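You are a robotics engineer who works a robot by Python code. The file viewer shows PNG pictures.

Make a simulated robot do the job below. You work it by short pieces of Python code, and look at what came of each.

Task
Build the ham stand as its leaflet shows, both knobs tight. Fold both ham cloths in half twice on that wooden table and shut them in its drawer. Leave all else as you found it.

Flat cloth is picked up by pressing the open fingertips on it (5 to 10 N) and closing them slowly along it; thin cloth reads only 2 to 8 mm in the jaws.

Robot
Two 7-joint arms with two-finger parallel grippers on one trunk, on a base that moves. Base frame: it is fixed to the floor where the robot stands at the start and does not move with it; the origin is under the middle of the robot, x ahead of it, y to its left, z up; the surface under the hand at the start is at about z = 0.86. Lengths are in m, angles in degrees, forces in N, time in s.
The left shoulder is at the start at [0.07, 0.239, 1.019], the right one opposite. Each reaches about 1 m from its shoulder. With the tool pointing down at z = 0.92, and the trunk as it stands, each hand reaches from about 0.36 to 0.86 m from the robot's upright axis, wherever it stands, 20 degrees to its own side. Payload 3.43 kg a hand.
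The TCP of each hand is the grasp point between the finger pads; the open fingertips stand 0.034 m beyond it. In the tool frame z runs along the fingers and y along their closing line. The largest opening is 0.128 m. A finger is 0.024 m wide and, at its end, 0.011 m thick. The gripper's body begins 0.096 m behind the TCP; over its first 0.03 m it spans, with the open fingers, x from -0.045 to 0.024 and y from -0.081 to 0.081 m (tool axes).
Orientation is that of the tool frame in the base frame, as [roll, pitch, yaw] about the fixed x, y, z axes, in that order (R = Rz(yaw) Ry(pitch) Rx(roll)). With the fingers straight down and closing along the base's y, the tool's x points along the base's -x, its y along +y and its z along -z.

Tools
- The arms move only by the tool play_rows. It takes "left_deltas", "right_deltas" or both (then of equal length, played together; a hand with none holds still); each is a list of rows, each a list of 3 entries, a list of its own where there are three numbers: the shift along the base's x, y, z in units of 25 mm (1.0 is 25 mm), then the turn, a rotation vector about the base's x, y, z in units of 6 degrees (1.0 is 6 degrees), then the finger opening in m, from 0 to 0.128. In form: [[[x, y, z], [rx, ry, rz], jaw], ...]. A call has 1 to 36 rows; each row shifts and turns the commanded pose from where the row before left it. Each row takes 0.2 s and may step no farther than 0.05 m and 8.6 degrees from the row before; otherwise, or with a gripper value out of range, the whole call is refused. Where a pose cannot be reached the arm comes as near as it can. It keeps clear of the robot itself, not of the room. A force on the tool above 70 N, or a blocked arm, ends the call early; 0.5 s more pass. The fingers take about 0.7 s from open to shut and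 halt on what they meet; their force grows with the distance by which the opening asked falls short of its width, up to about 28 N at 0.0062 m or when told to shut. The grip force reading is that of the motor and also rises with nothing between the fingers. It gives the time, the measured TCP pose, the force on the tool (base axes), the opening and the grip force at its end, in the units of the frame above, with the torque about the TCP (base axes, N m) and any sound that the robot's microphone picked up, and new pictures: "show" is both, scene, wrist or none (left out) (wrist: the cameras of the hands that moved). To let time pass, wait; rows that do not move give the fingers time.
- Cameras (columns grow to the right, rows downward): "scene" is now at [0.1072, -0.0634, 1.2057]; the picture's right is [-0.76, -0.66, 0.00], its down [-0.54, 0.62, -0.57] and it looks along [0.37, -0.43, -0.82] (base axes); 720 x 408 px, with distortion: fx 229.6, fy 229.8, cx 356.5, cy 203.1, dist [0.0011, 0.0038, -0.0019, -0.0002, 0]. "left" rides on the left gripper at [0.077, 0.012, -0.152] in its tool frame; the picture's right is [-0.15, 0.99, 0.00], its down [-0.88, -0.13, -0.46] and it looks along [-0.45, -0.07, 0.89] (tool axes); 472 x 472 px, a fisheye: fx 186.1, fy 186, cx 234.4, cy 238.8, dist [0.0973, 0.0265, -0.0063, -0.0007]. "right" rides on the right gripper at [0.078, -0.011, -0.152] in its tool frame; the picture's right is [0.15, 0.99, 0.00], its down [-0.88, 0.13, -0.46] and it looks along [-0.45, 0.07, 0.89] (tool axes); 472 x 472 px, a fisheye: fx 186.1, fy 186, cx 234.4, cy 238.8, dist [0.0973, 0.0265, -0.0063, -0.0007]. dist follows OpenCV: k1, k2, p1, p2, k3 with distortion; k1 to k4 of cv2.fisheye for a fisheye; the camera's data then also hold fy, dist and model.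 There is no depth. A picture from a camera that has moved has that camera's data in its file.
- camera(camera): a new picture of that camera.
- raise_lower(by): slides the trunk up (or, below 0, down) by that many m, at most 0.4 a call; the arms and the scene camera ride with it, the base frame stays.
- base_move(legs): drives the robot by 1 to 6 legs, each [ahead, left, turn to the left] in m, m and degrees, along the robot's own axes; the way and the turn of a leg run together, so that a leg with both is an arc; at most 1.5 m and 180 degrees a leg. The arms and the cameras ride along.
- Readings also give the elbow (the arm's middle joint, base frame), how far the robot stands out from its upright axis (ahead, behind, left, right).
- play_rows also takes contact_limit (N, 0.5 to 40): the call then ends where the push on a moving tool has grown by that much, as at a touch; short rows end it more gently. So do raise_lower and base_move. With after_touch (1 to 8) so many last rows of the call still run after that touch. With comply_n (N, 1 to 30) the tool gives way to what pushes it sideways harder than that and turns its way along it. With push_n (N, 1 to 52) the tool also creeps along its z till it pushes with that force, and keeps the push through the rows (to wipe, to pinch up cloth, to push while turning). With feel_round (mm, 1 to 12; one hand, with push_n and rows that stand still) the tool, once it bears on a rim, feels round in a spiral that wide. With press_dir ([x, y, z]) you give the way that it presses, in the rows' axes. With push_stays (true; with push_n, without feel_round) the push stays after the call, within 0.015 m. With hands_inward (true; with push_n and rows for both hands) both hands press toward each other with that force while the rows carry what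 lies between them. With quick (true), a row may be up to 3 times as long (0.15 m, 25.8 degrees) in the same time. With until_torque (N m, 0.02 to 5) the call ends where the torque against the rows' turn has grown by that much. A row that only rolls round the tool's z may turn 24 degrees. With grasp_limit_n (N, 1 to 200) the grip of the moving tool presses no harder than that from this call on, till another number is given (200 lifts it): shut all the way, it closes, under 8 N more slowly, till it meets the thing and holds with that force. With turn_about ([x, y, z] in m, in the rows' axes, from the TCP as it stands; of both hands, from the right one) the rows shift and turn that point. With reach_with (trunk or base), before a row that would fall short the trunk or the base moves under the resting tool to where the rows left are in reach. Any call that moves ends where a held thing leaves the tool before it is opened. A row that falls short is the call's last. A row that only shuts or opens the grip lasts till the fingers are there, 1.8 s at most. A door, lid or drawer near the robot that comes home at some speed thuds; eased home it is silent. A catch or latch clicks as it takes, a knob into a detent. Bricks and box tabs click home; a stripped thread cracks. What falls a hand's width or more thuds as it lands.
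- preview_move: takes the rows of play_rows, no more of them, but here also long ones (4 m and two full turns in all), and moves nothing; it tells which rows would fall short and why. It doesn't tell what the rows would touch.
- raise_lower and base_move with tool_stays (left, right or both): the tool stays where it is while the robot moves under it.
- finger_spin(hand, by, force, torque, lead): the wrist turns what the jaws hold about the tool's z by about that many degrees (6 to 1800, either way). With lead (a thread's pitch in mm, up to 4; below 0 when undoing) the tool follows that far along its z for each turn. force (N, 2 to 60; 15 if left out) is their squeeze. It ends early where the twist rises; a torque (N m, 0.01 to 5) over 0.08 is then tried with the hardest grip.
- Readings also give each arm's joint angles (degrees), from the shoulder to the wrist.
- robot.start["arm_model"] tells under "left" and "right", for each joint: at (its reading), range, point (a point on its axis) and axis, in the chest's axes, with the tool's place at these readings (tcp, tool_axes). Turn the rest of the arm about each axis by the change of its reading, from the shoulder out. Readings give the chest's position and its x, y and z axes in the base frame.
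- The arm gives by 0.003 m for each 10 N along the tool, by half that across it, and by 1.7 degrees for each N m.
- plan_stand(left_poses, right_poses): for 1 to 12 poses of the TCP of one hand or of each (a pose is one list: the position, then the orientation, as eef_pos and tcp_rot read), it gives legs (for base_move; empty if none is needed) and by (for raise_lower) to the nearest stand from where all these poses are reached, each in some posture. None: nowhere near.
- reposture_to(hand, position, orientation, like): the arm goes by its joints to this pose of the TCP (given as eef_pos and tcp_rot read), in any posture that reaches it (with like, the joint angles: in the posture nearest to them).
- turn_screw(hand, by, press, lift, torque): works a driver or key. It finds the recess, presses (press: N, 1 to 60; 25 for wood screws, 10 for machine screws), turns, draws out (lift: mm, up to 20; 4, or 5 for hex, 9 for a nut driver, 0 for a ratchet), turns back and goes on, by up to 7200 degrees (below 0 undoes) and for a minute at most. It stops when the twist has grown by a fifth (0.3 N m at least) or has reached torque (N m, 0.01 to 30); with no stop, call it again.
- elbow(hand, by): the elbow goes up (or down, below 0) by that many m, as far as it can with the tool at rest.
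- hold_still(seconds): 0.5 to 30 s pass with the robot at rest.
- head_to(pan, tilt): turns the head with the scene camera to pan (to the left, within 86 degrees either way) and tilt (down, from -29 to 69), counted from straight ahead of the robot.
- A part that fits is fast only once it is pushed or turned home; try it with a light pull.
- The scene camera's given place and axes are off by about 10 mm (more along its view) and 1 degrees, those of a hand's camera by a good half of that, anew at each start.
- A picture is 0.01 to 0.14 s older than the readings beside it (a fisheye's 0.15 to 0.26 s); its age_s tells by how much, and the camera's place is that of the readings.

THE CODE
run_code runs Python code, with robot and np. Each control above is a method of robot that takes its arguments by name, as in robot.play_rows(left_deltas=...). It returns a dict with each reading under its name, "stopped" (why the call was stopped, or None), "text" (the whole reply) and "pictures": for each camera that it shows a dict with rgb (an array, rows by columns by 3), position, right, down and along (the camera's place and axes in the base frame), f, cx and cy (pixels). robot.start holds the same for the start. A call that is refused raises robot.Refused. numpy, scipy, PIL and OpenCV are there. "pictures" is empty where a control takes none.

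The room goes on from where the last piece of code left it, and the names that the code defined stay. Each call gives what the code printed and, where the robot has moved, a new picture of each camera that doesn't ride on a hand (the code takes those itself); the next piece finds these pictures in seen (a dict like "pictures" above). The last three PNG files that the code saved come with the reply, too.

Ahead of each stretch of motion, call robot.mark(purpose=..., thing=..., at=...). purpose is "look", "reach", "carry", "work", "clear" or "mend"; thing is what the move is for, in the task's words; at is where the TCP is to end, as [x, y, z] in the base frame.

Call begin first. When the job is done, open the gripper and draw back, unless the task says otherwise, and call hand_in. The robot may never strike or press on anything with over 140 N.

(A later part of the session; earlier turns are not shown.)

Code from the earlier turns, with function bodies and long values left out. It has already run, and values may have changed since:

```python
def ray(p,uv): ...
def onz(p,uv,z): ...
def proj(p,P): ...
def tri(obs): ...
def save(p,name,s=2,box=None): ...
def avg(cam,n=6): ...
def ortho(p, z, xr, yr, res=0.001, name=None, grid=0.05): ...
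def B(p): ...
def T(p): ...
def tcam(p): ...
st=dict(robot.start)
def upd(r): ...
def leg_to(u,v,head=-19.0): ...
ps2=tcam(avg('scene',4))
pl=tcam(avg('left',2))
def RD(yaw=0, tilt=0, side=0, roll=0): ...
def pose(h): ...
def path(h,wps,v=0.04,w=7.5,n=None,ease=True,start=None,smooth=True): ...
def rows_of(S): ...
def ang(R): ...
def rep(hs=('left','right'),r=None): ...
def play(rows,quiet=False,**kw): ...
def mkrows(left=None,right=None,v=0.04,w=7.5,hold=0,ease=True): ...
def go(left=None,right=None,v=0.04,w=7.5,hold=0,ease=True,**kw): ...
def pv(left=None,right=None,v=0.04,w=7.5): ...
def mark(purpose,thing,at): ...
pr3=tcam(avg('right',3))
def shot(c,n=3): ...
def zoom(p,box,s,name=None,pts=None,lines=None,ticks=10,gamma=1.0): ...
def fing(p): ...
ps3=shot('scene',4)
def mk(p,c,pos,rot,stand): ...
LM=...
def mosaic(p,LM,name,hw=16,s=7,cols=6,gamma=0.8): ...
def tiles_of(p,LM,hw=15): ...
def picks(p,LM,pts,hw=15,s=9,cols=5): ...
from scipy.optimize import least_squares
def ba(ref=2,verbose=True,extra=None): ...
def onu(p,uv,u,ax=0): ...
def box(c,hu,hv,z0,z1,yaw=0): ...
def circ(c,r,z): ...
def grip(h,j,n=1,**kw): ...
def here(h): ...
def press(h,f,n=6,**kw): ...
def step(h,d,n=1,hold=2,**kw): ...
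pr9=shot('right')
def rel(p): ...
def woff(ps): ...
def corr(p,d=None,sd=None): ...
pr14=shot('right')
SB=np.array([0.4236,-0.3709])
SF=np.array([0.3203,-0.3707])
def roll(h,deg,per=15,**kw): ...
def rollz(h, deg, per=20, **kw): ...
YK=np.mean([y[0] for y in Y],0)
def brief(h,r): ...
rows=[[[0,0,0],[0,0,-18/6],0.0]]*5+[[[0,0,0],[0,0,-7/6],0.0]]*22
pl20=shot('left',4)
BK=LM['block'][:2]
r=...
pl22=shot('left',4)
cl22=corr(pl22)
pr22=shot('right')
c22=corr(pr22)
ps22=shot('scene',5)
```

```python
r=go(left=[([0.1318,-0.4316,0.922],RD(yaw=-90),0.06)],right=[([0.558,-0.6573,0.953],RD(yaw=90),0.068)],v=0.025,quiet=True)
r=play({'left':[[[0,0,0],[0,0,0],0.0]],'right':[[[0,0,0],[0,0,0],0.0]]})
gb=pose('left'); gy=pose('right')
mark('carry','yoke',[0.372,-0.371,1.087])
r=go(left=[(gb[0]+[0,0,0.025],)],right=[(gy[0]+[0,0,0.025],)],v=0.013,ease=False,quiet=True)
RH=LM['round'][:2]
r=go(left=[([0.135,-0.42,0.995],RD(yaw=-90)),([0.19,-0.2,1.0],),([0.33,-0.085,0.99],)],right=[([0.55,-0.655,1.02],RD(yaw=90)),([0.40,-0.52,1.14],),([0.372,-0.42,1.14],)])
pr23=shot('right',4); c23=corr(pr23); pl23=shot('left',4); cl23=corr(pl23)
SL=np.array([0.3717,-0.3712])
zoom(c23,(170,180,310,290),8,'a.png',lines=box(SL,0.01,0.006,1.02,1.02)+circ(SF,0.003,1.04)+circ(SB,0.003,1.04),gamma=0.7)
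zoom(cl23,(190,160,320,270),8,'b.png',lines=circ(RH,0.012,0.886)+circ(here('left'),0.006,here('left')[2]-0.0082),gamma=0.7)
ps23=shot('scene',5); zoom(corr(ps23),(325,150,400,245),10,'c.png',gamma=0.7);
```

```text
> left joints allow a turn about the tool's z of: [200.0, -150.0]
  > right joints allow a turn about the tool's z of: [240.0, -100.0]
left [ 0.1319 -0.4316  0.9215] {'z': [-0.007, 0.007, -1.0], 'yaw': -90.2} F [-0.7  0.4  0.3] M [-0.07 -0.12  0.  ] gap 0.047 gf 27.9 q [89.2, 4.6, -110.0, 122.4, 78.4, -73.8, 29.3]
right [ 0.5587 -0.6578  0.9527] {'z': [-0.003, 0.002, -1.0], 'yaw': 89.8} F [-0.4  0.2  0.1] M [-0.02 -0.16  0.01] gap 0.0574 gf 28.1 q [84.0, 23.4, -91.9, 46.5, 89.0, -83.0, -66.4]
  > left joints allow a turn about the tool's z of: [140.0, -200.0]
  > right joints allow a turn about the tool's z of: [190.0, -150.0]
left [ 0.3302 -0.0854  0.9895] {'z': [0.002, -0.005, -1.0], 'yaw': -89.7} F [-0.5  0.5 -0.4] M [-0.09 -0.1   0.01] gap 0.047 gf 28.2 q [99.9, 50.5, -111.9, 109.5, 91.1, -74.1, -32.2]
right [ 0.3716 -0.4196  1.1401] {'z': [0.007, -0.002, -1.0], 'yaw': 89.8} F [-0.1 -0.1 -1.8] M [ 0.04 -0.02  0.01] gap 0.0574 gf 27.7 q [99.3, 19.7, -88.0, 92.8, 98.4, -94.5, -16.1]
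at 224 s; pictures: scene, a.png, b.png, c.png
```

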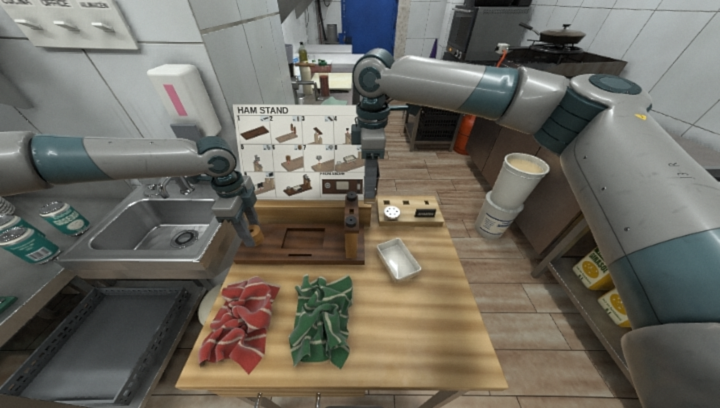

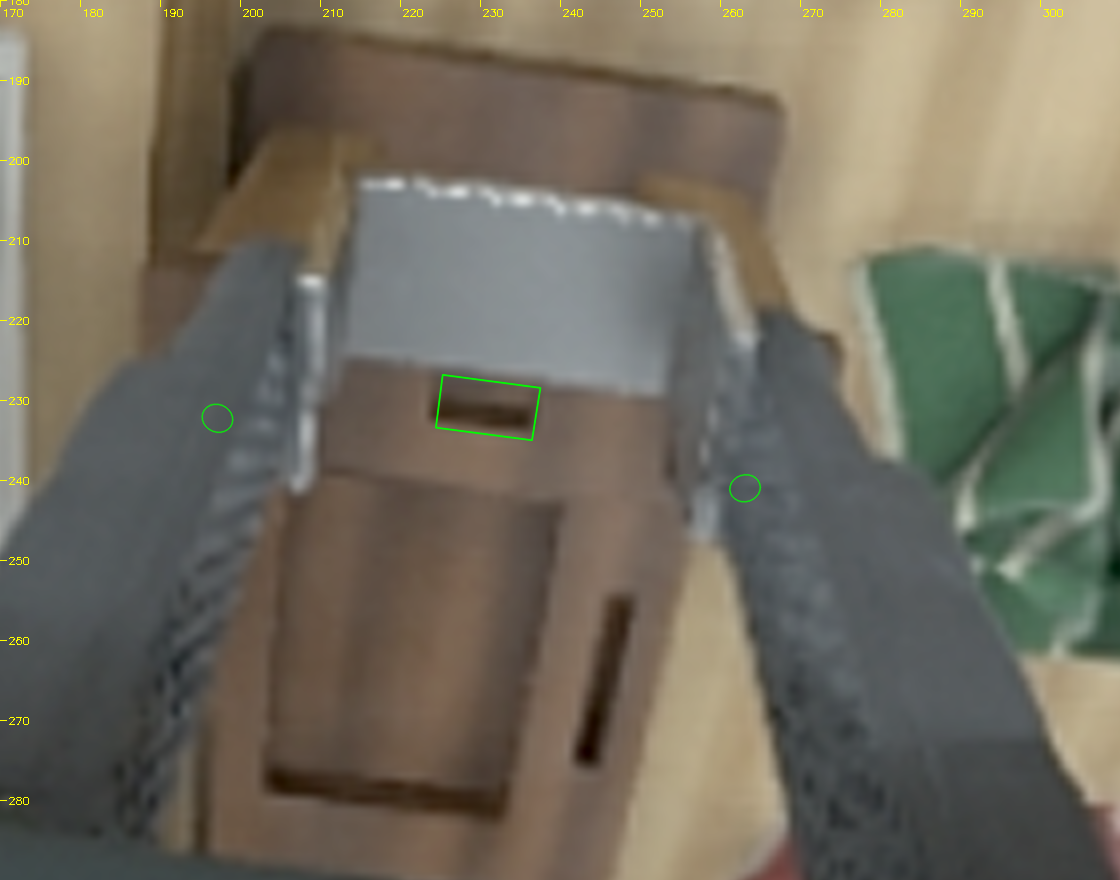

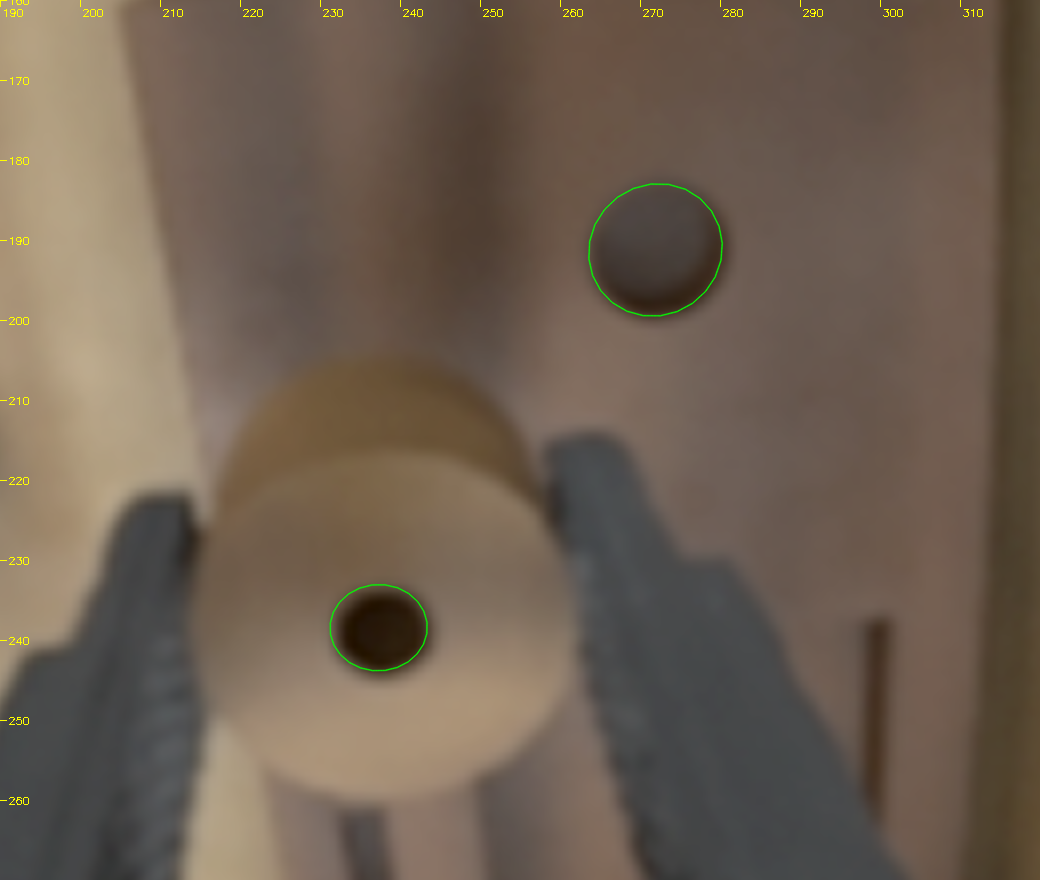

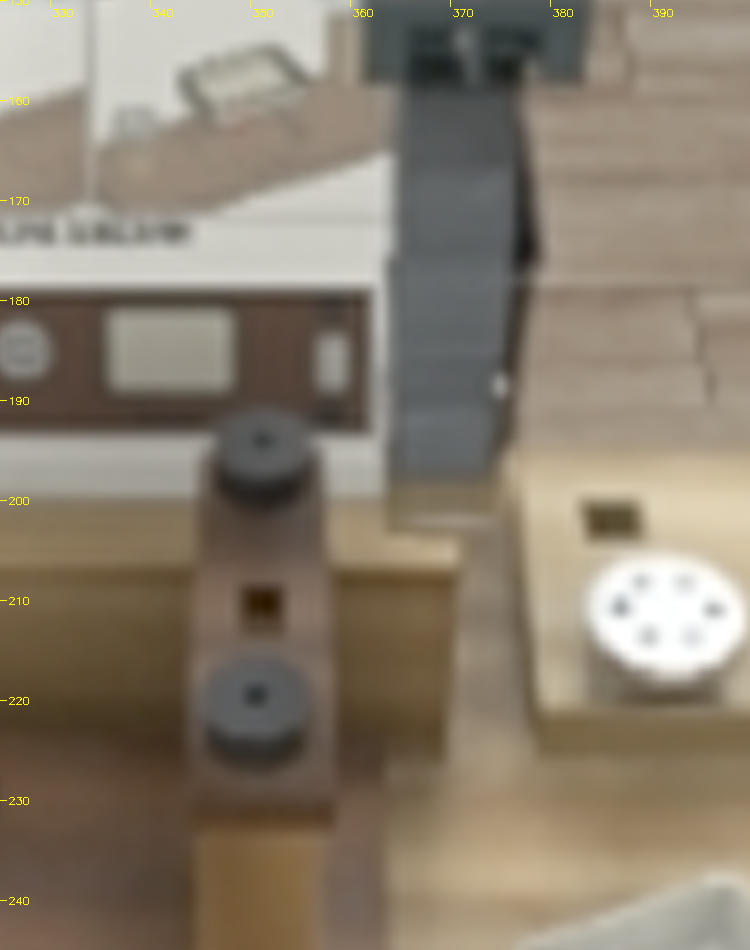

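```python
print(onz(corr(pl20),[(235.3,188.3),(247.7,189.2)],1.017), onz(c23,[(223.8,232.6),(235.8,234.1)],1.017))
mark('work','yoke',[0.3722,-0.3715,1.084])
r=go(right=[([0.3722,-0.3716,1.125],RD(yaw=90)),([0.3722,-0.3716,1.108],)],v=0.03,quiet=True)
r=go(right=[([0.3722,-0.3716,1.104],RD(yaw=90)),([0.3722,-0.3716,1.078],)],v=0.004,contact_limit=6)
```

```text
[[ 0.3609 -0.3666  1.017 ]
 [ 0.3607 -0.3801  1.017 ]] [[ 0.3829 -0.365   1.017 ]
 [ 0.3628 -0.3652  1.017 ]]
STOPPED: stopped in row 9 (right hand): the force on the tool changed by as much as was asked; the commanded pose now lies on the row's line, as far along as the tool got
  > right joints allow a turn about the tool's z of: [190.0, -150.0]
  > stopped in row 9 (right hand): the force on the tool changed by as much as was asked; the commanded pose now lies on the row's line, as far along as the tool got
right [ 0.3728 -0.3717  1.0845] {'z': [-0.005, 0.004, -1.0], 'yaw': 89.8} F [-0.5  0.2  1. ] M [-0.1  -0.11  0.01] gap 0.0574 gf 28.2 q [94.9, 14.1, -90.3, 89.5, 94.8, -90.6, -14.3]
at 228 s; pictures: scene
```

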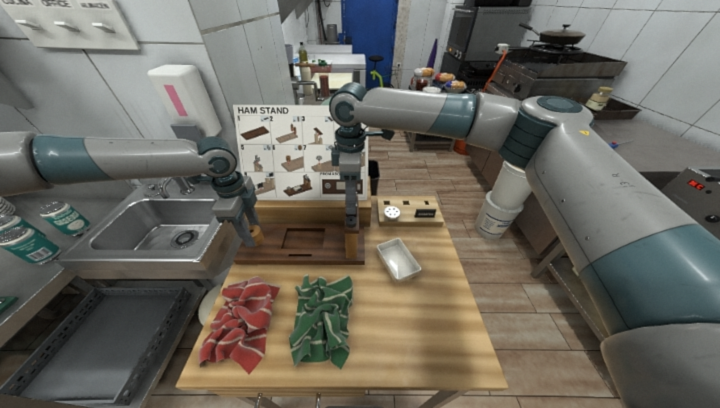

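```python
def sounds(r): return [l for l in r['text'].split('\n') if 'sound' in l or 'click' in l or 'thud' in l]
def press_check(h,f=18):
    z0=here(h)[2]
    r=press(h,f,3,quiet=True); z1=here(h)[2]; F=st[h+'_force'][2]; print('pressed',round(z0,4),round(z1,4),F,sounds(r))
    r=step(h,[0,0,F*0.00047+0.003],2,hold=2,quiet=True); print('pulled',round(here(h)[2],4),st[h+'_mean force'],sounds(r))
    return here(h)[2]-z1
up=press_check('right')
```

```text
pressed 1.0845 1.0843 14.6 []
pulled 1.0855 [0.66, -0.56, -1.74] []
at 229 s; pictures: scene
```

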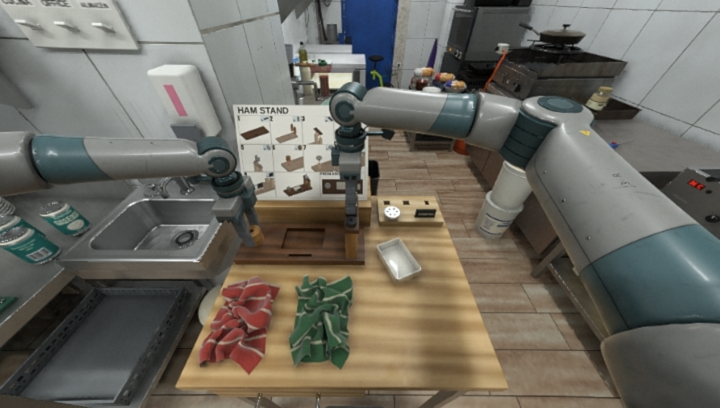

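```python
r=step('right',[0,0,-0.0025],1,hold=0,quiet=True)
mark('clear','yoke',[0.372,-0.372,1.13])
play({'right':[[[0,0,0],[0,0,0],0.072]]},quiet=True)
PL=LM['plate'][:2]
mark('carry','round block',[*RH,0.933])
r=go(right=[([0.372,-0.372,1.125],RD(yaw=90),0.074),([0.40,-0.46,1.12],),([*PL,1.0],RD(yaw=90),0.076)],left=[([0.3837,-0.067,0.975],RD(yaw=-90)),([0.3837,-0.067,0.958],)])
mark('work','round block',[*RH,0.933])
r=go(left=[([0.3837,-0.067,0.955],RD(yaw=-90)),([0.3837,-0.067,0.924],)],v=0.004,contact_limit=6)
pr24=shot('right',4); c24=corr(pr24)
zoom(c24,(180,160,300,270),8,'a.png',lines=circ(PL,0.0275,0.9096),gamma=0.9);
```

```text
> left joints allow a turn about the tool's z of: [130.0, -210.0]
  > right joints allow a turn about the tool's z of: [210.0, -130.0]
left [ 0.384  -0.0668  0.9572] {'z': [0.003, -0.0, -1.0], 'yaw': -90.1} F [-0.1  0.3 -0.6] M [-0.04 -0.04  0.01] gap 0.047 gf 28.2 q [95.3, 47.1, -111.6, 97.0, 91.2, -71.7, -41.1]
right [ 0.4839 -0.5142  0.9992] {'z': [-0.002, 0.002, -1.0], 'yaw': 89.9} F [-0.1  0.4  0.3] M [-0.08 -0.03  0.01] gap 0.0745 gf 0.2 q [87.8, 22.5, -93.1, 72.5, 89.1, -85.4, -39.6]
STOPPED: stopped in row 10 (left hand): the force on the tool changed by as much as was asked; the commanded pose now lies on the row's line, as far along as the tool got
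  > left joints allow a turn about the tool's z of: [130.0, -210.0]
  > stopped in row 10 (left hand): the force on the tool changed by as much as was asked; the commanded pose now lies on the row's line, as far along as the tool got
left [ 0.3838 -0.0671  0.9334] {'z': [-0.003, 0.002, -1.0], 'yaw': -90.0} F [-0.5  1.2  1.1] M [ 0.01 -0.08  0.03] gap 0.047 gf 28.0 q [92.8, 46.3, -111.6, 95.7, 89.8, -70.4, -41.1]
at 236 s; pictures: scene, a.png
```

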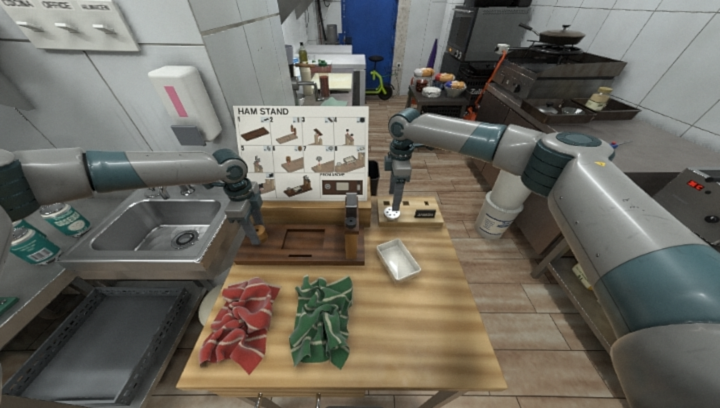

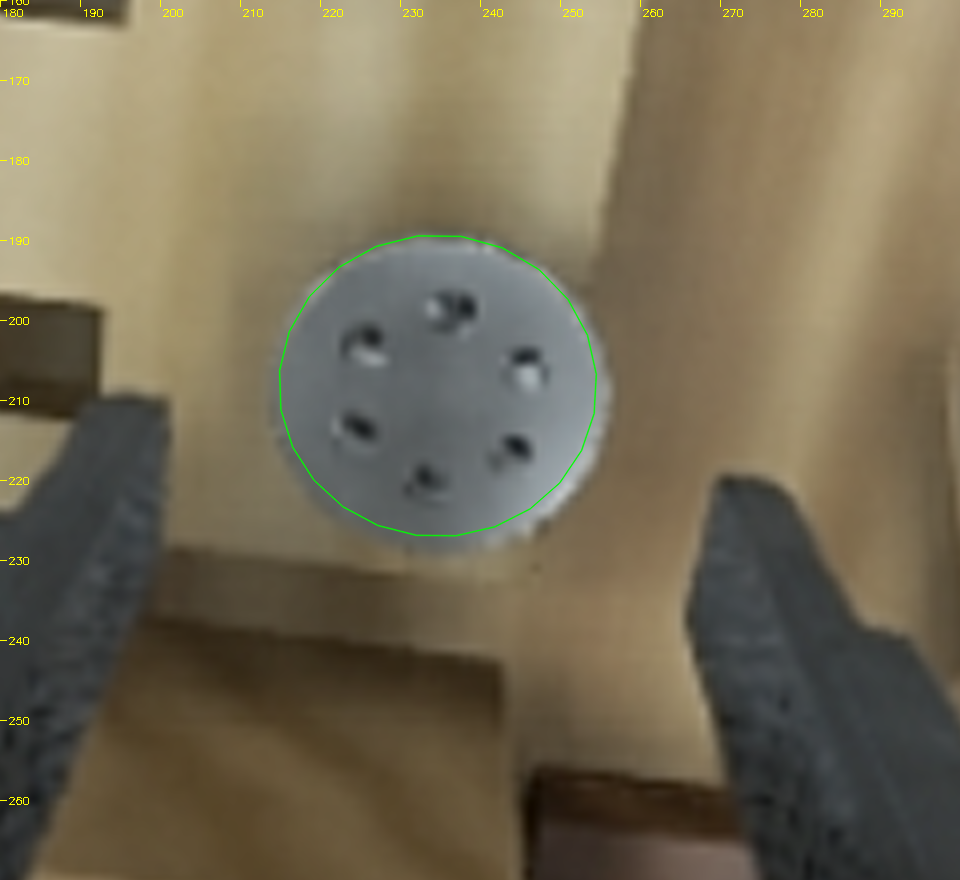

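```python
up=press_check('left',16)
r=step('left',[0,0,-0.003],1,hold=0,quiet=True)
BZ=0.9138+here('left')[2]-gb[0][2]; print('block top',BZ)
mark('clear','round block',[0.384,-0.067,0.99])
play({'left':[[[0,0,0],[0,0,0],0.066]]},quiet=True)
r=go(left=[([0.3838,-0.067,0.99],RD(yaw=-90),0.066)],right=[([0.4829,-0.5126,0.935],RD(yaw=90),0.074)],v=0.025)
pl25=shot('left',4); cl25=corr(pl25)
zoom(cl25,(190,160,300,270),8,'a.png',lines=circ(RH,0.006,BZ)+circ(RH,0.0235,BZ),gamma=0.7)
grip('right',0.0); gp=pose('right')
pr25=shot('right',4); c25=corr(pr25)
zoom(c25,(180,170,300,280),8,'b.png',lines=circ(gp[0],0.029,0.9096),gamma=0.9);
```

```text
pressed 0.9334 0.9334 15.4 []
pulled 0.9358 [-0.07, 1.38, -0.87] []
block top 0.9259999999999999
  > left joints allow a turn about the tool's z of: [130.0, -210.0]
  > right joints allow a turn about the tool's z of: [210.0, -130.0]
left [ 0.3841 -0.0672  0.99  ] {'z': [-0.003, 0.0, -1.0], 'yaw': -90.1} F [-0.5  0.5 -0.4] M [-0.07 -0.11  0.  ] gap 0.0661 gf 0.2 q [97.7, 47.5, -110.0, 97.5, 93.3, -75.1, -41.5]
right [ 0.4831 -0.5123  0.9353] {'z': [-0.002, 0.0, -1.0], 'yaw': 89.9} F [-0.1  0.3  0.2] M [-0.05 -0.05  0.02] gap 0.0745 gf 0.0 q [82.5, 21.4, -93.9, 70.2, 85.6, -81.3, -40.4]
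  > right joints allow a turn about the tool's z of: [210.0, -130.0]
right [ 0.4828 -0.5127  0.9351] {'z': [-0.0, 0.0, -1.0], 'yaw': 89.9} F [-0.7  0.6  0.6] M [-0.03  0.05  0.  ] gap 0.0571 gf 27.8 q [82.5, 21.5, -93.9, 70.4, 85.4, -81.2, -40.3]
at 241 s; pictures: scene, a.png, b.png
```

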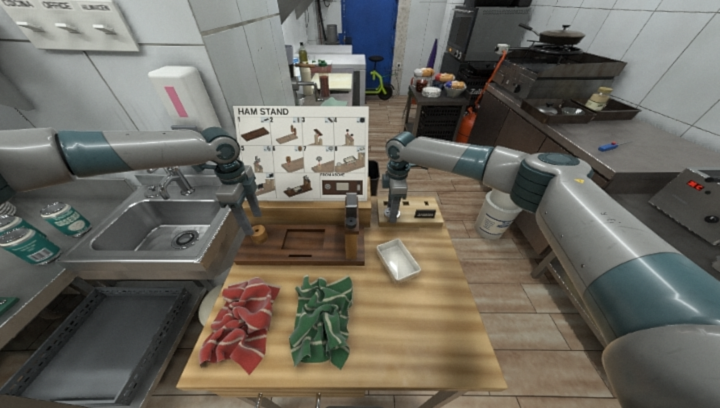

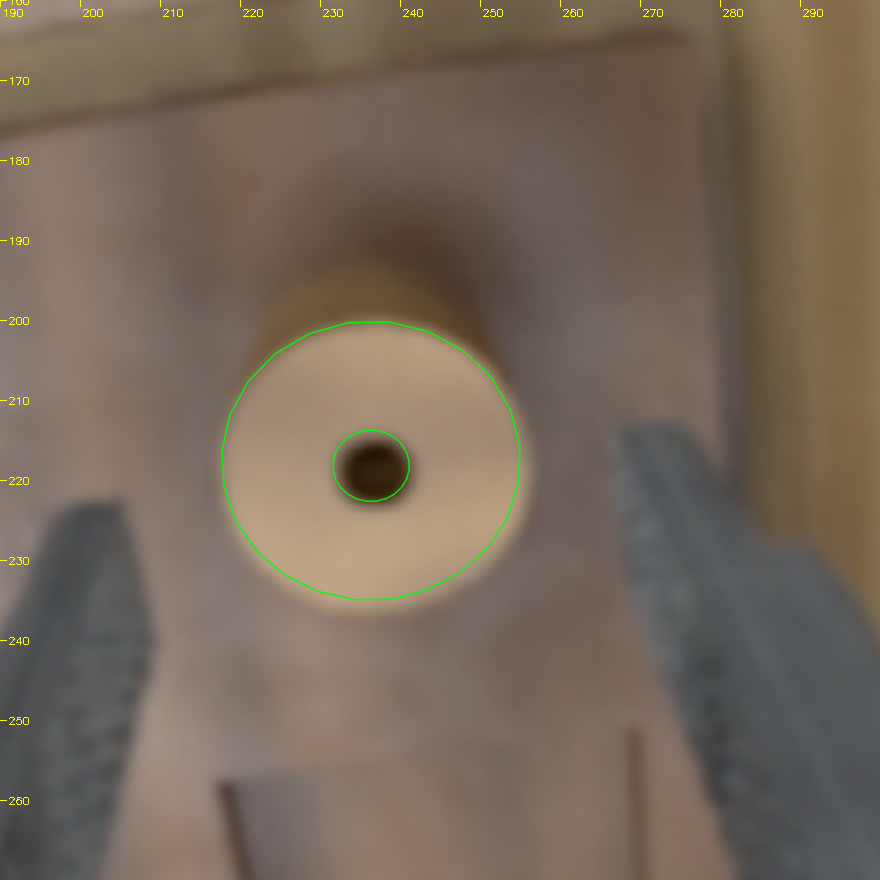

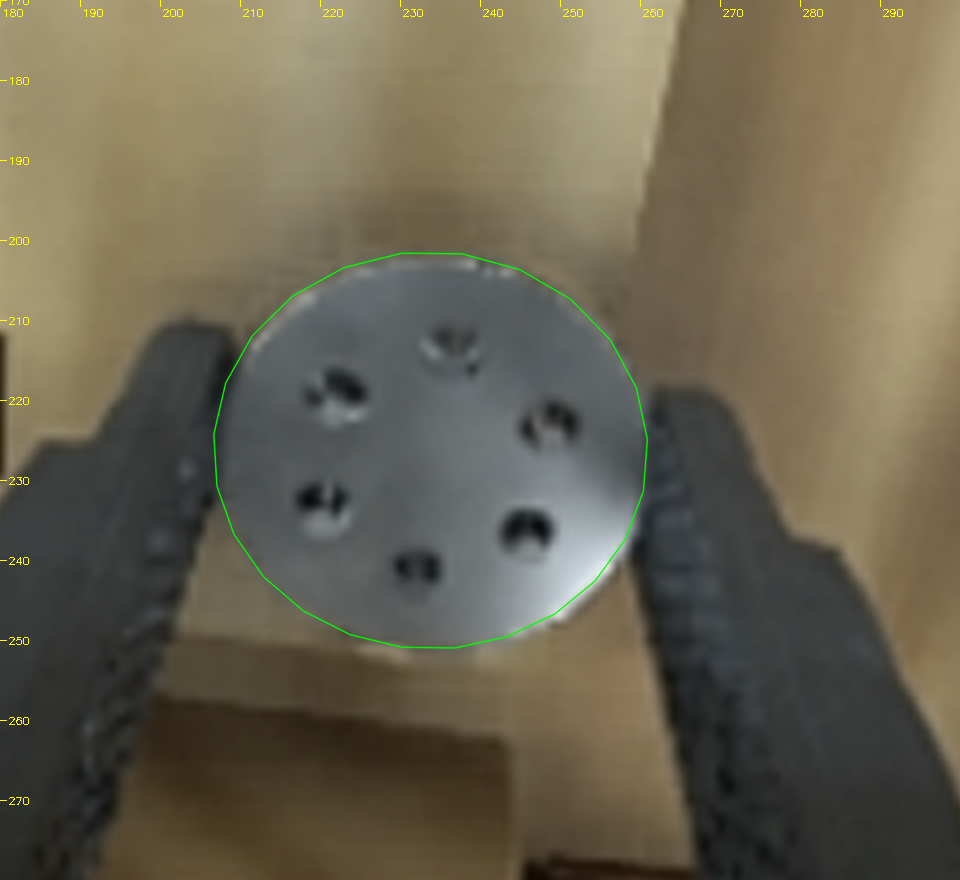

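```python
cs2=corr(ps2); print('legs',onz(cs2,[(279,391),(421,392)],0.0))
mark('carry','spiked plate',[0.384,-0.068,0.98])
r=go(right=[(gp[0]+[0,0,0.03],)],v=0.015,ease=False,quiet=True)
r=go(right=[([0.47,-0.515,1.01],RD(yaw=90)),([0.30,-0.49,1.03],RD(yaw=80)),([0.225,-0.43,1.035],RD(yaw=70)),([0.225,-0.33,1.035],RD(yaw=60))],left=[([0.36,-0.05,1.04],RD(yaw=-90)),([0.19,0.06,1.06],RD(yaw=-60))])
```

```text
legs [[ 0.0338 -0.0198  0.    ]
 [ 0.0287 -0.6972  0.    ]]
  > left joints allow a turn about the tool's z of: [150.0, -180.0]
  > right joints allow a turn about the tool's z of: [130.0, -210.0]
left [0.1904 0.0596 1.0595] {'z': [0.0, -0.004, -1.0], 'yaw': -60.1} F [-0.6  0.4 -0.5] M [-0.07 -0.11  0.01] gap 0.0661 gf 0.1 q [110.0, 80.5, -109.7, 126.9, 92.5, -87.8, -14.5]
right [ 0.2249 -0.3298  1.0361] {'z': [-0.004, 0.006, -1.0], 'yaw': 60.3} F [-0.4 -0.3 -2.7] M [ 0.06 -0.08  0.  ] gap 0.0571 gf 28.4 q [90.3, 11.1, -91.8, 112.6, 89.5, -87.8, 41.4]
at 245 s; pictures: scene
```

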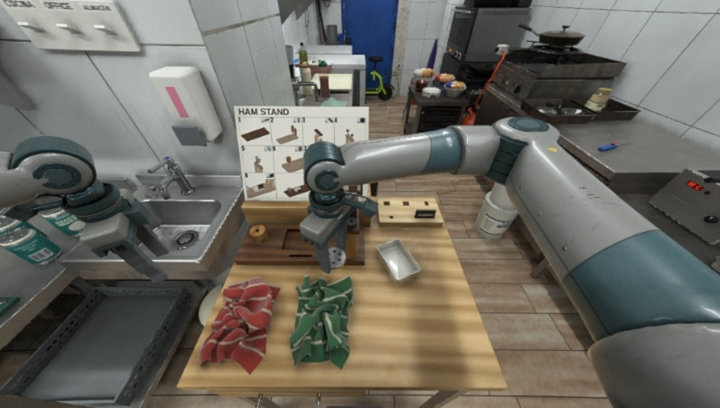

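```python
r=upd(robot.base_move(legs=[leg_to(-0.241,-0.293,-18.6)])); print(r['stopped'],T([*st['robot x, y, heading'][:2],0]),st['robot x, y, heading'])
r=go(right=[([0.33,-0.12,1.04],RD(yaw=50)),([0.3842,-0.068,1.03],RD(yaw=45))])
pr26=shot('right',4); c26=corr(pr26); pl26=shot('left',4); cl26=corr(pl26); ps26=shot('scene',5); cs26=corr(ps26)
tp=here('right')
ln=circ([0.3842,-0.068],0.006,0.927)+circ([0.3842,-0.068],0.0235,0.927)+circ(tp,0.029,tp[2]-0.0255)
zoom(c26,(180,150,300,280),7,'a.png',lines=ln,gamma=0.8)
q=proj(cs26,[0.384,-0.068,0.96])[0].astype(int); zoom(cs26,(q[0]-30,q[1]-35,q[0]+40,q[1]+35),12,'b.png',lines=ln,gamma=0.8)
q=proj(cl26,[0.384,-0.068,0.96])[0].astype(int); print(q); zoom(cl26,(q[0]-50,q[1]-50,q[0]+50,q[1]+50),9,'c.png',lines=ln,gamma=0.8);
```

```text
None [-0.2442 -0.2909  0.    ] [-0.0056, -0.2275, -18.8]
  > right joints allow a turn about the tool's z of: [150.0, -190.0]
right [ 0.3841 -0.0677  1.0298] {'z': [0.001, 0.001, -1.0], 'yaw': 45.3} F [-0.3 -0.  -2.6] M [ 0.   -0.06  0.  ] gap 0.0571 gf 28.0 q [88.7, -16.8, -90.3, 52.5, 88.8, -88.9, 24.2]
[281 327]
at 249 s; pictures: scene, a.png, b.png, c.png
```

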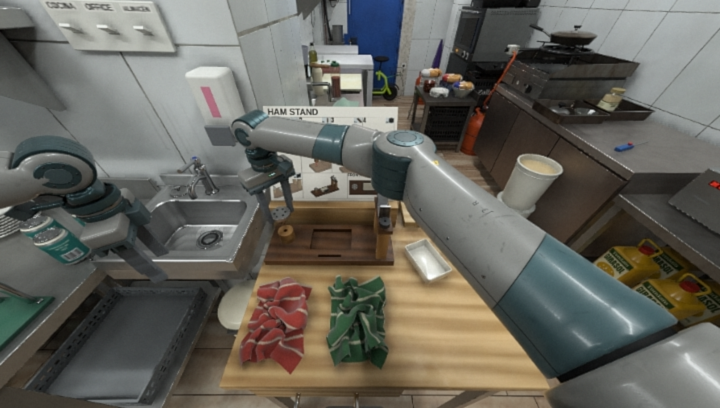

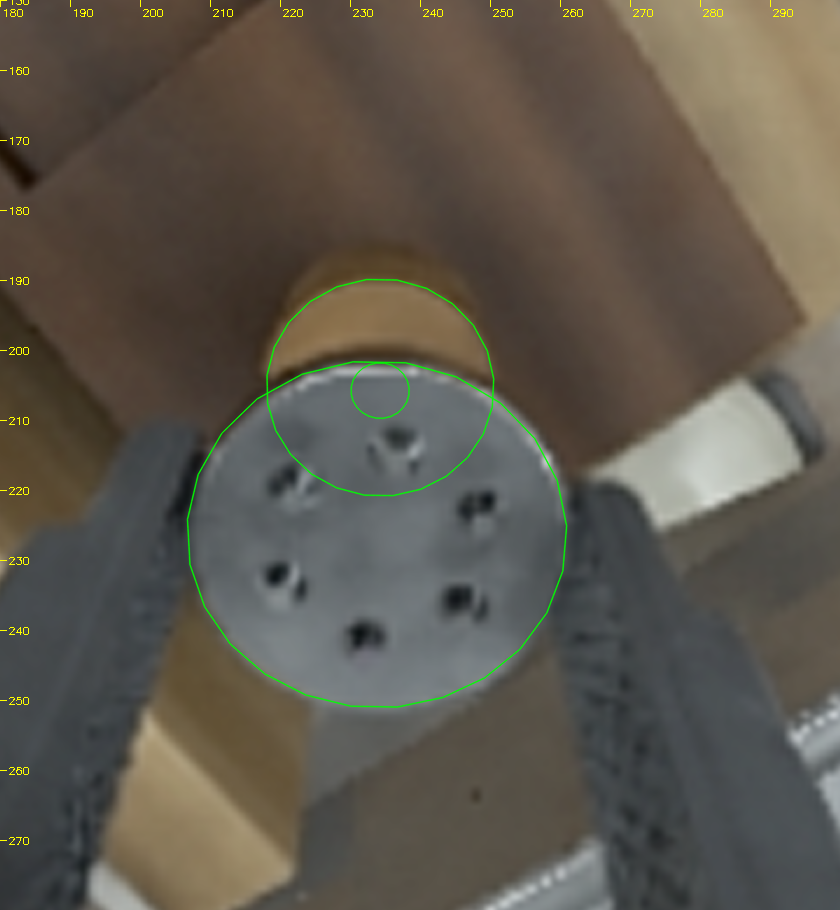

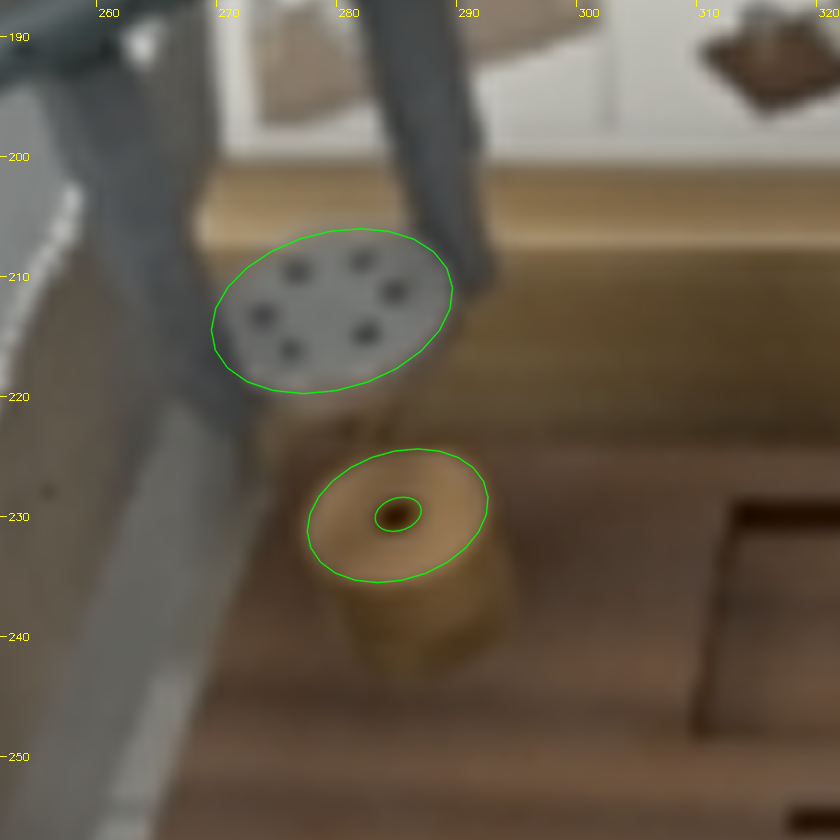

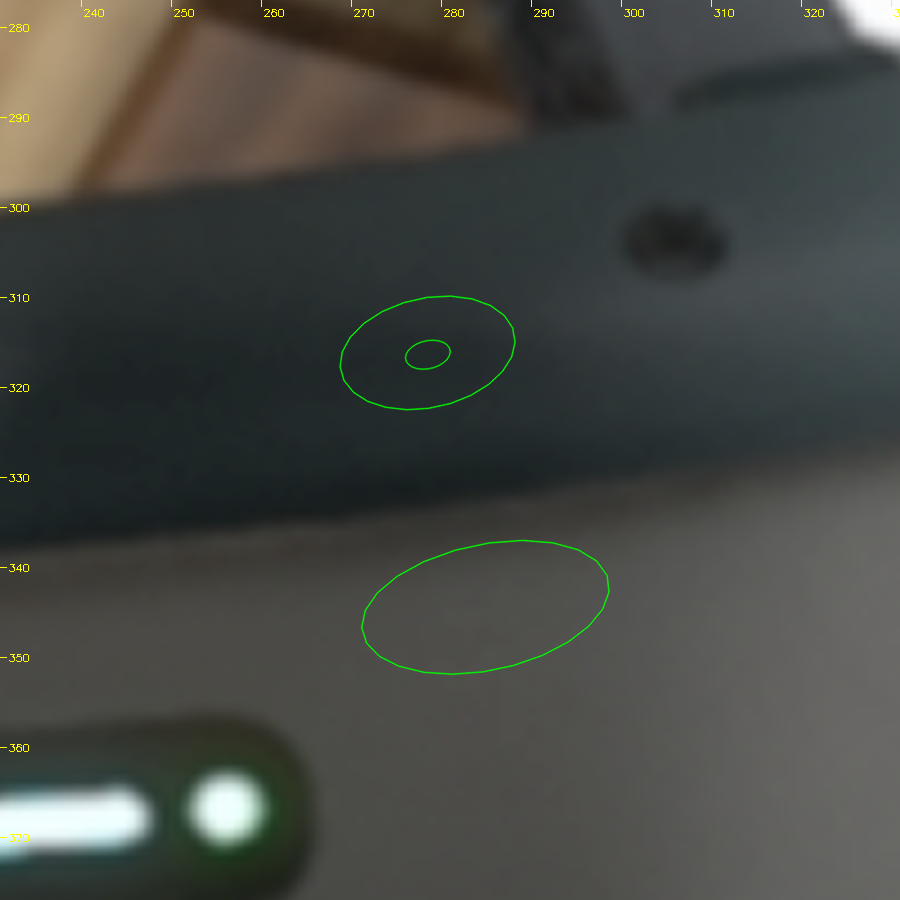

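```python
mark('work','spiked plate',[0.384,-0.068,0.975])
r=go(right=[([0.3838,-0.068,1.02],RD(yaw=45)),([0.3838,-0.068,0.96],)],v=0.005,contact_limit=6)
```

```text
STOPPED: stopped in row 14 (right hand): the force on the tool changed by as much as was asked; the commanded pose now lies on the row's line, as far along as the tool got
  > right joints allow a turn about the tool's z of: [150.0, -190.0]
  > stopped in row 14 (right hand): the force on the tool changed by as much as was asked; the commanded pose now lies on the row's line, as far along as the tool got
right [ 0.3847 -0.0664  0.973 ] {'z': [0.0, -0.0, -1.0], 'yaw': 44.8} F [ 0.2  0.5 -1.6] M [-0.   -0.05  0.  ] gap 0.0571 gf 27.5 q [84.9, -17.5, -93.9, 50.4, 87.6, -84.9, 23.6]
at 253 s; pictures: scene
```

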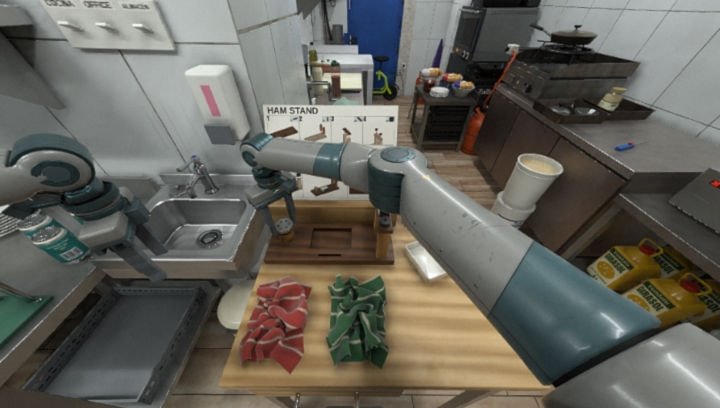

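```python
up=press_check('right',14)
r=step('right',[0,0,-0.003],1,hold=0)
mark('clear','spiked plate',[0.384,-0.068,1.03])
play({'right':[[[0,0,0],[0,0,0],0.076]]},quiet=True)
c3=corr(pr3); c9=corr(pr9); cl20=corr(pl20)
zoom(c3,(230,50,305,140),10,'a.png',ticks=5,gamma=1.3)
zoom(c9,(310,175,390,240),12,'b.png',ticks=5,gamma=1.3)
ortho(corr(pl),0.886,(0.28,0.47),(-0.31,-0.11),res=0.0002,name='c.png',grid=0.01);
```

```text
pressed 0.973 0.9729 10.8 []
pulled 0.9745 [0.18, -0.19, -2.8] []
  > right joints allow a turn about the tool's z of: [150.0, -190.0]
right [ 0.3841 -0.0669  0.9729] {'z': [0.0, -0.0, -1.0], 'yaw': 44.8} F [-0.   0.6 -0.1] M [ 0.   -0.06  0.01] gap 0.0571 gf 27.7 q [84.7, -17.4, -93.6, 50.8, 87.3, -85.0, 23.8]
at 256 s; pictures: scene, a.png, b.png, c.png
```

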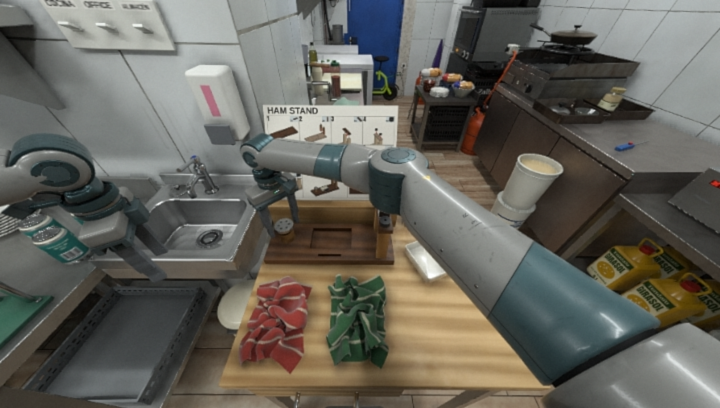

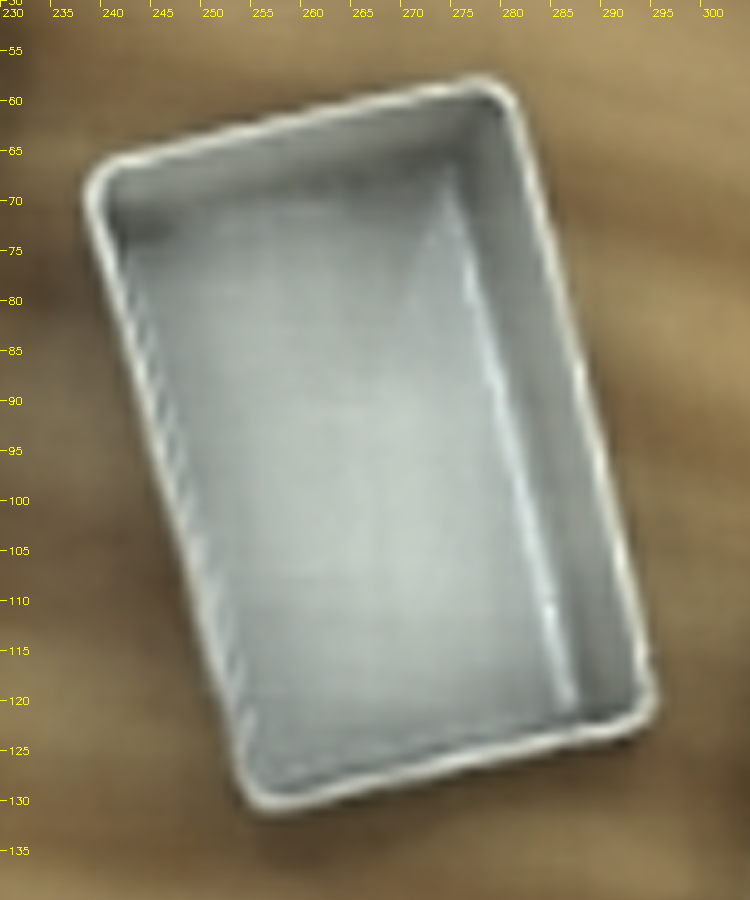

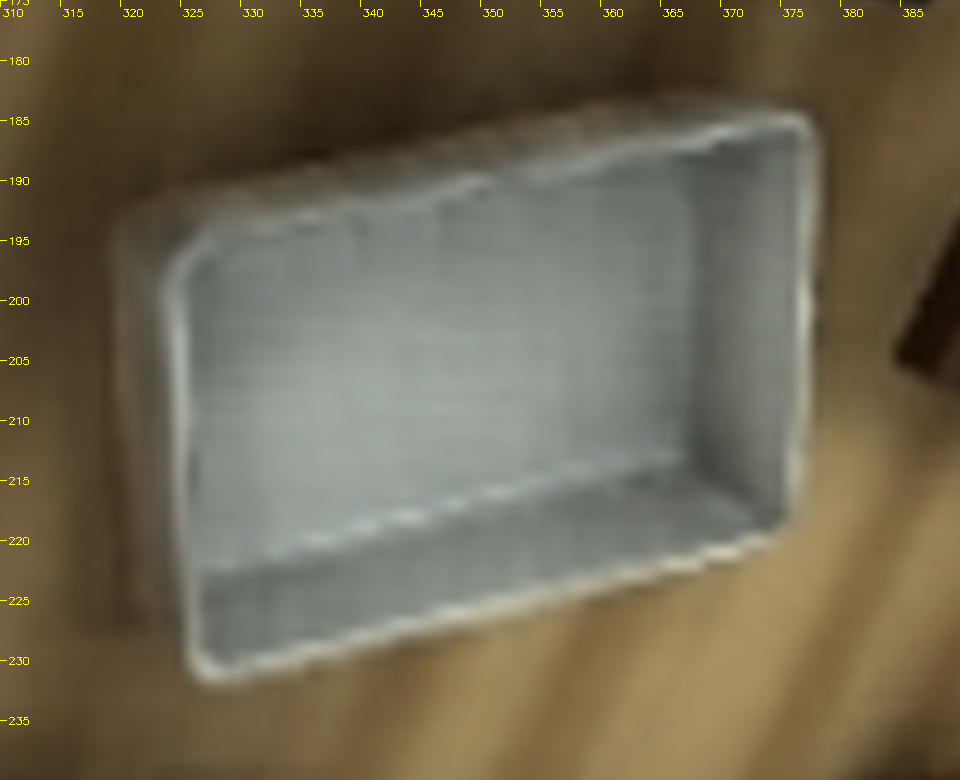

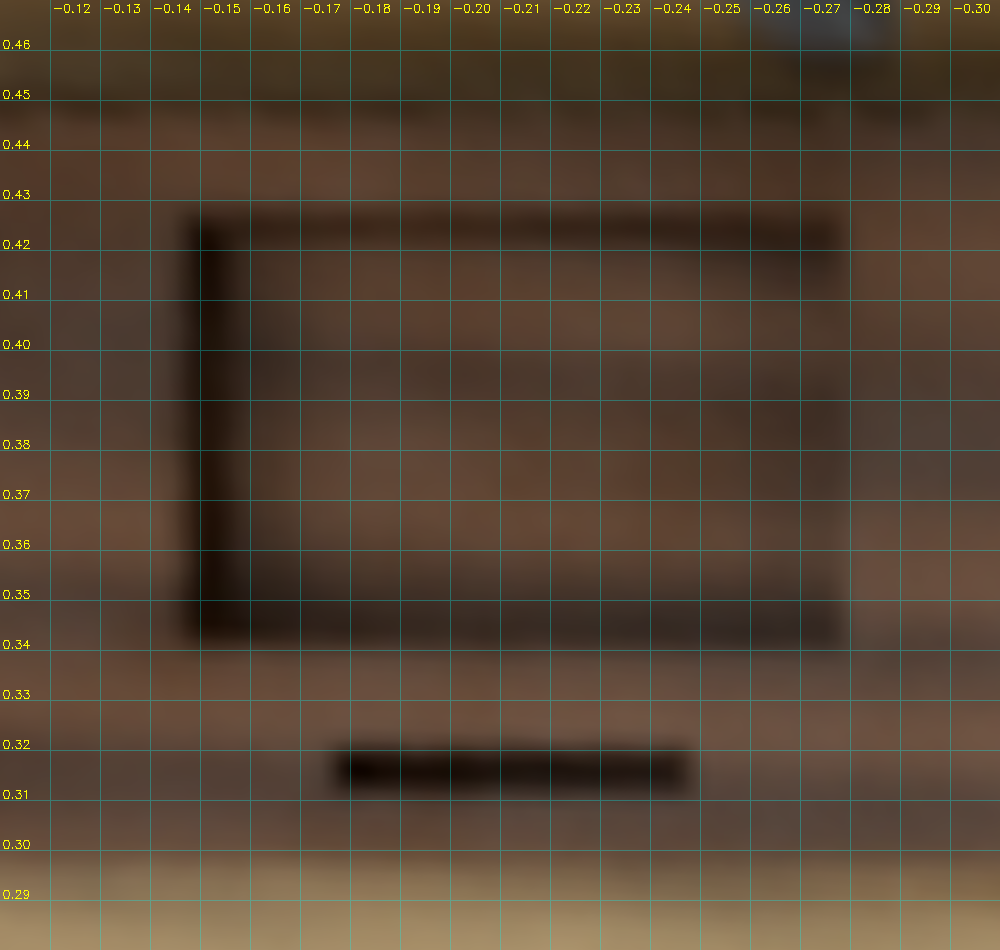

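```python
def fitrect(views,x0):
    def f(x):
        r=[]; c,s=np.cos(x[2]),np.sin(x[2])
        for p,pts in views:
            P=onz(p,pts,x[5])[:,:2]-x[:2]; a=P@[c,s]; b=P@[-s,c]
            d=np.c_[np.abs(a)-x[3]/2,np.abs(b)-x[4]/2]; r.append(d[np.arange(len(d)),np.argmin(np.abs(d),1)])
        return np.concatenate(r)*1000
    s=least_squares(f,x0,x_scale=0.001); print(np.round(s.fun,1)); return s.x
TR=fitrect([(c3,[(245,65.3),(275,58.7),(283,68),(294,115),(290,122.8),(260,130),(240.2,75),(254,125)]),(c9,[(330,194),(372,185),(377.5,190),(376.3,215),(370,221),(332,230.8),(324.5,200),(326,226)])],[0.305,-0.52,0.4,0.125,0.082,0.89])
print(TR,np.degrees(TR[2]))
ortho(corr(pl23),0.886,(0.28,0.47),(-0.31,-0.11),res=0.0002,name='b.png',grid=0.01);
ortho(corr(pr14),0.886,(0.28,0.47),(-0.31,-0.11),res=0.0002,name='c.png',grid=0.01);
```

```text
[ 0.1 -0.2 -0.3 -0.5 -0.2  0.3 -0.4 -0.7  0.8  0.4  0.1 -0.   0.1  0.7 -0.2  0.1]
[ 0.305  -0.5134  0.411   0.1284  0.084   0.887 ] 23.54683538309642
at 256 s; pictures: b.png, c.png
```

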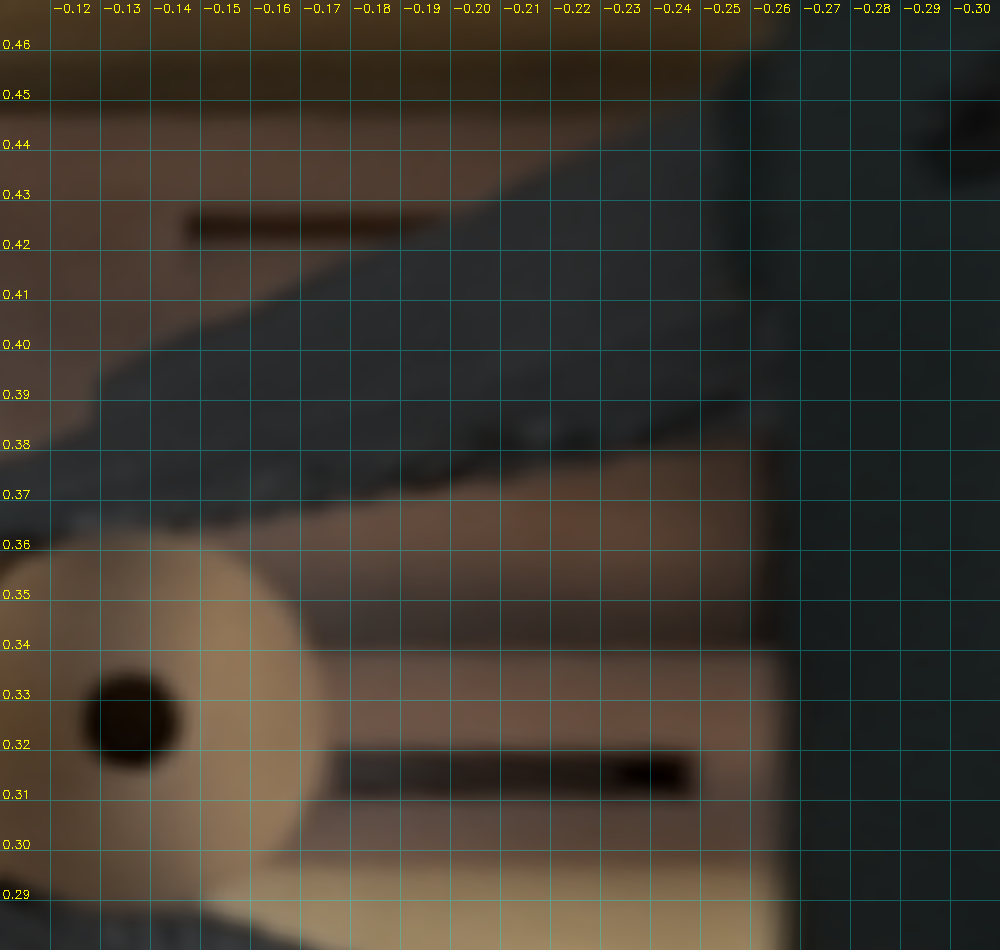

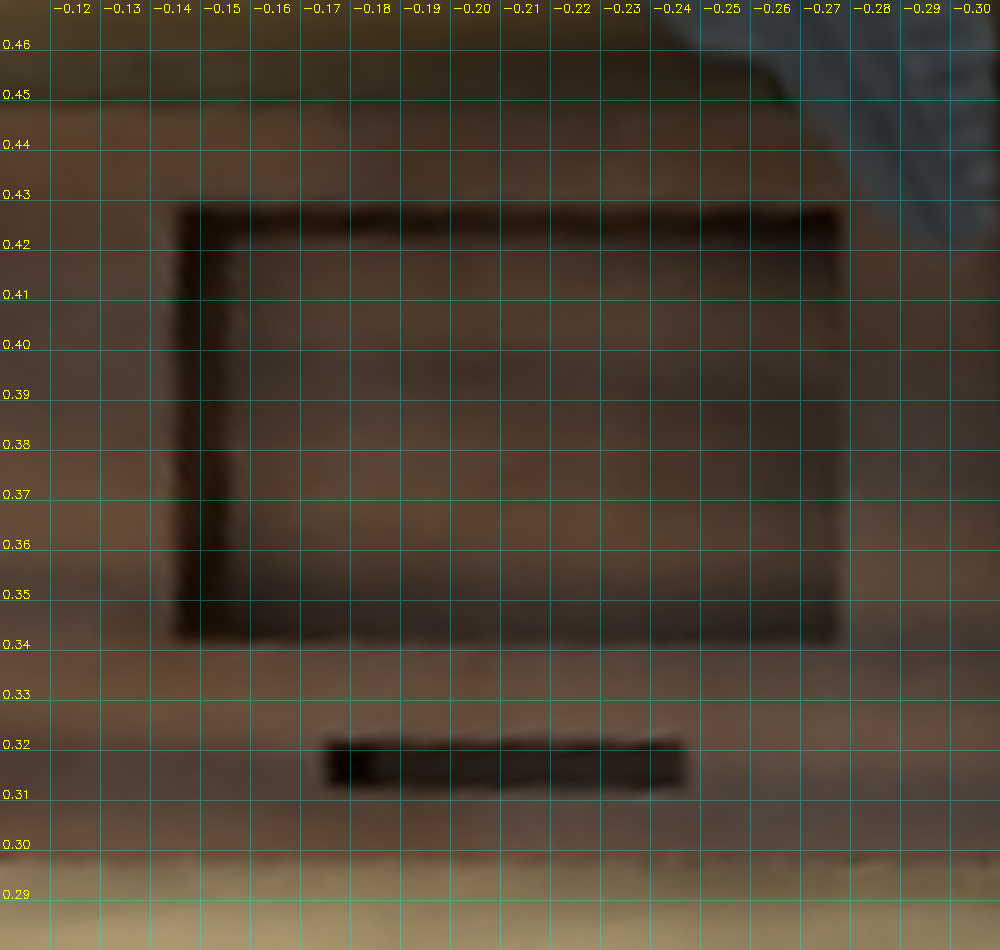

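```python
def intool(p,uv,x=0.012):
    q=corr(p); w=ray(q,uv)@p['tR']; c=p['tR'].T@(q['position']-p['tp']); return c+w*((x-c[0])/w[:,0])[:,None]
print(intool(pr25,[(208.7,211.3),(199,211.5),(192.5,225),(185.5,225.3),(180,232),(262,218.5),(270.5,219.5),(278.3,237),(284.5,238.5),(300,262)]),pr25['gap']/2)
print('block bottom corner',onz(c3,[(287.7,174.3)],0.857),'top corner',tri([(c3,(300.7,181.5)),(corr(ps3),(371.3,188.3))]))
print('board back edge',onz(c3,[(302.3,172)],0.886))
zoom(corr(pr25),(120,190,350,310),6,'a.png',gamma=0.6);
```

```text
[[ 0.012  -0.0288  0.033 ]
 [ 0.012  -0.0386  0.0286]
 [ 0.012  -0.0379 -0.0071]
 [ 0.012  -0.0436 -0.0095]
 [ 0.012  -0.0447 -0.0234]
 [ 0.012   0.0293  0.0334]
 [ 0.012   0.0391  0.0342]
 [ 0.012   0.0391 -0.0082]
 [ 0.012   0.0447 -0.0096]
 [ 0.012   0.0482 -0.046 ]] 0.02855
block bottom corner [ 0.4581 -0.4344  0.857 ] top corner (array([ 0.4579, -0.4348,  0.9539]), [0.0007, 0.0007])
board back edge [ 0.4446 -0.412   0.886 ]
at 256 s; pictures: a.png
```

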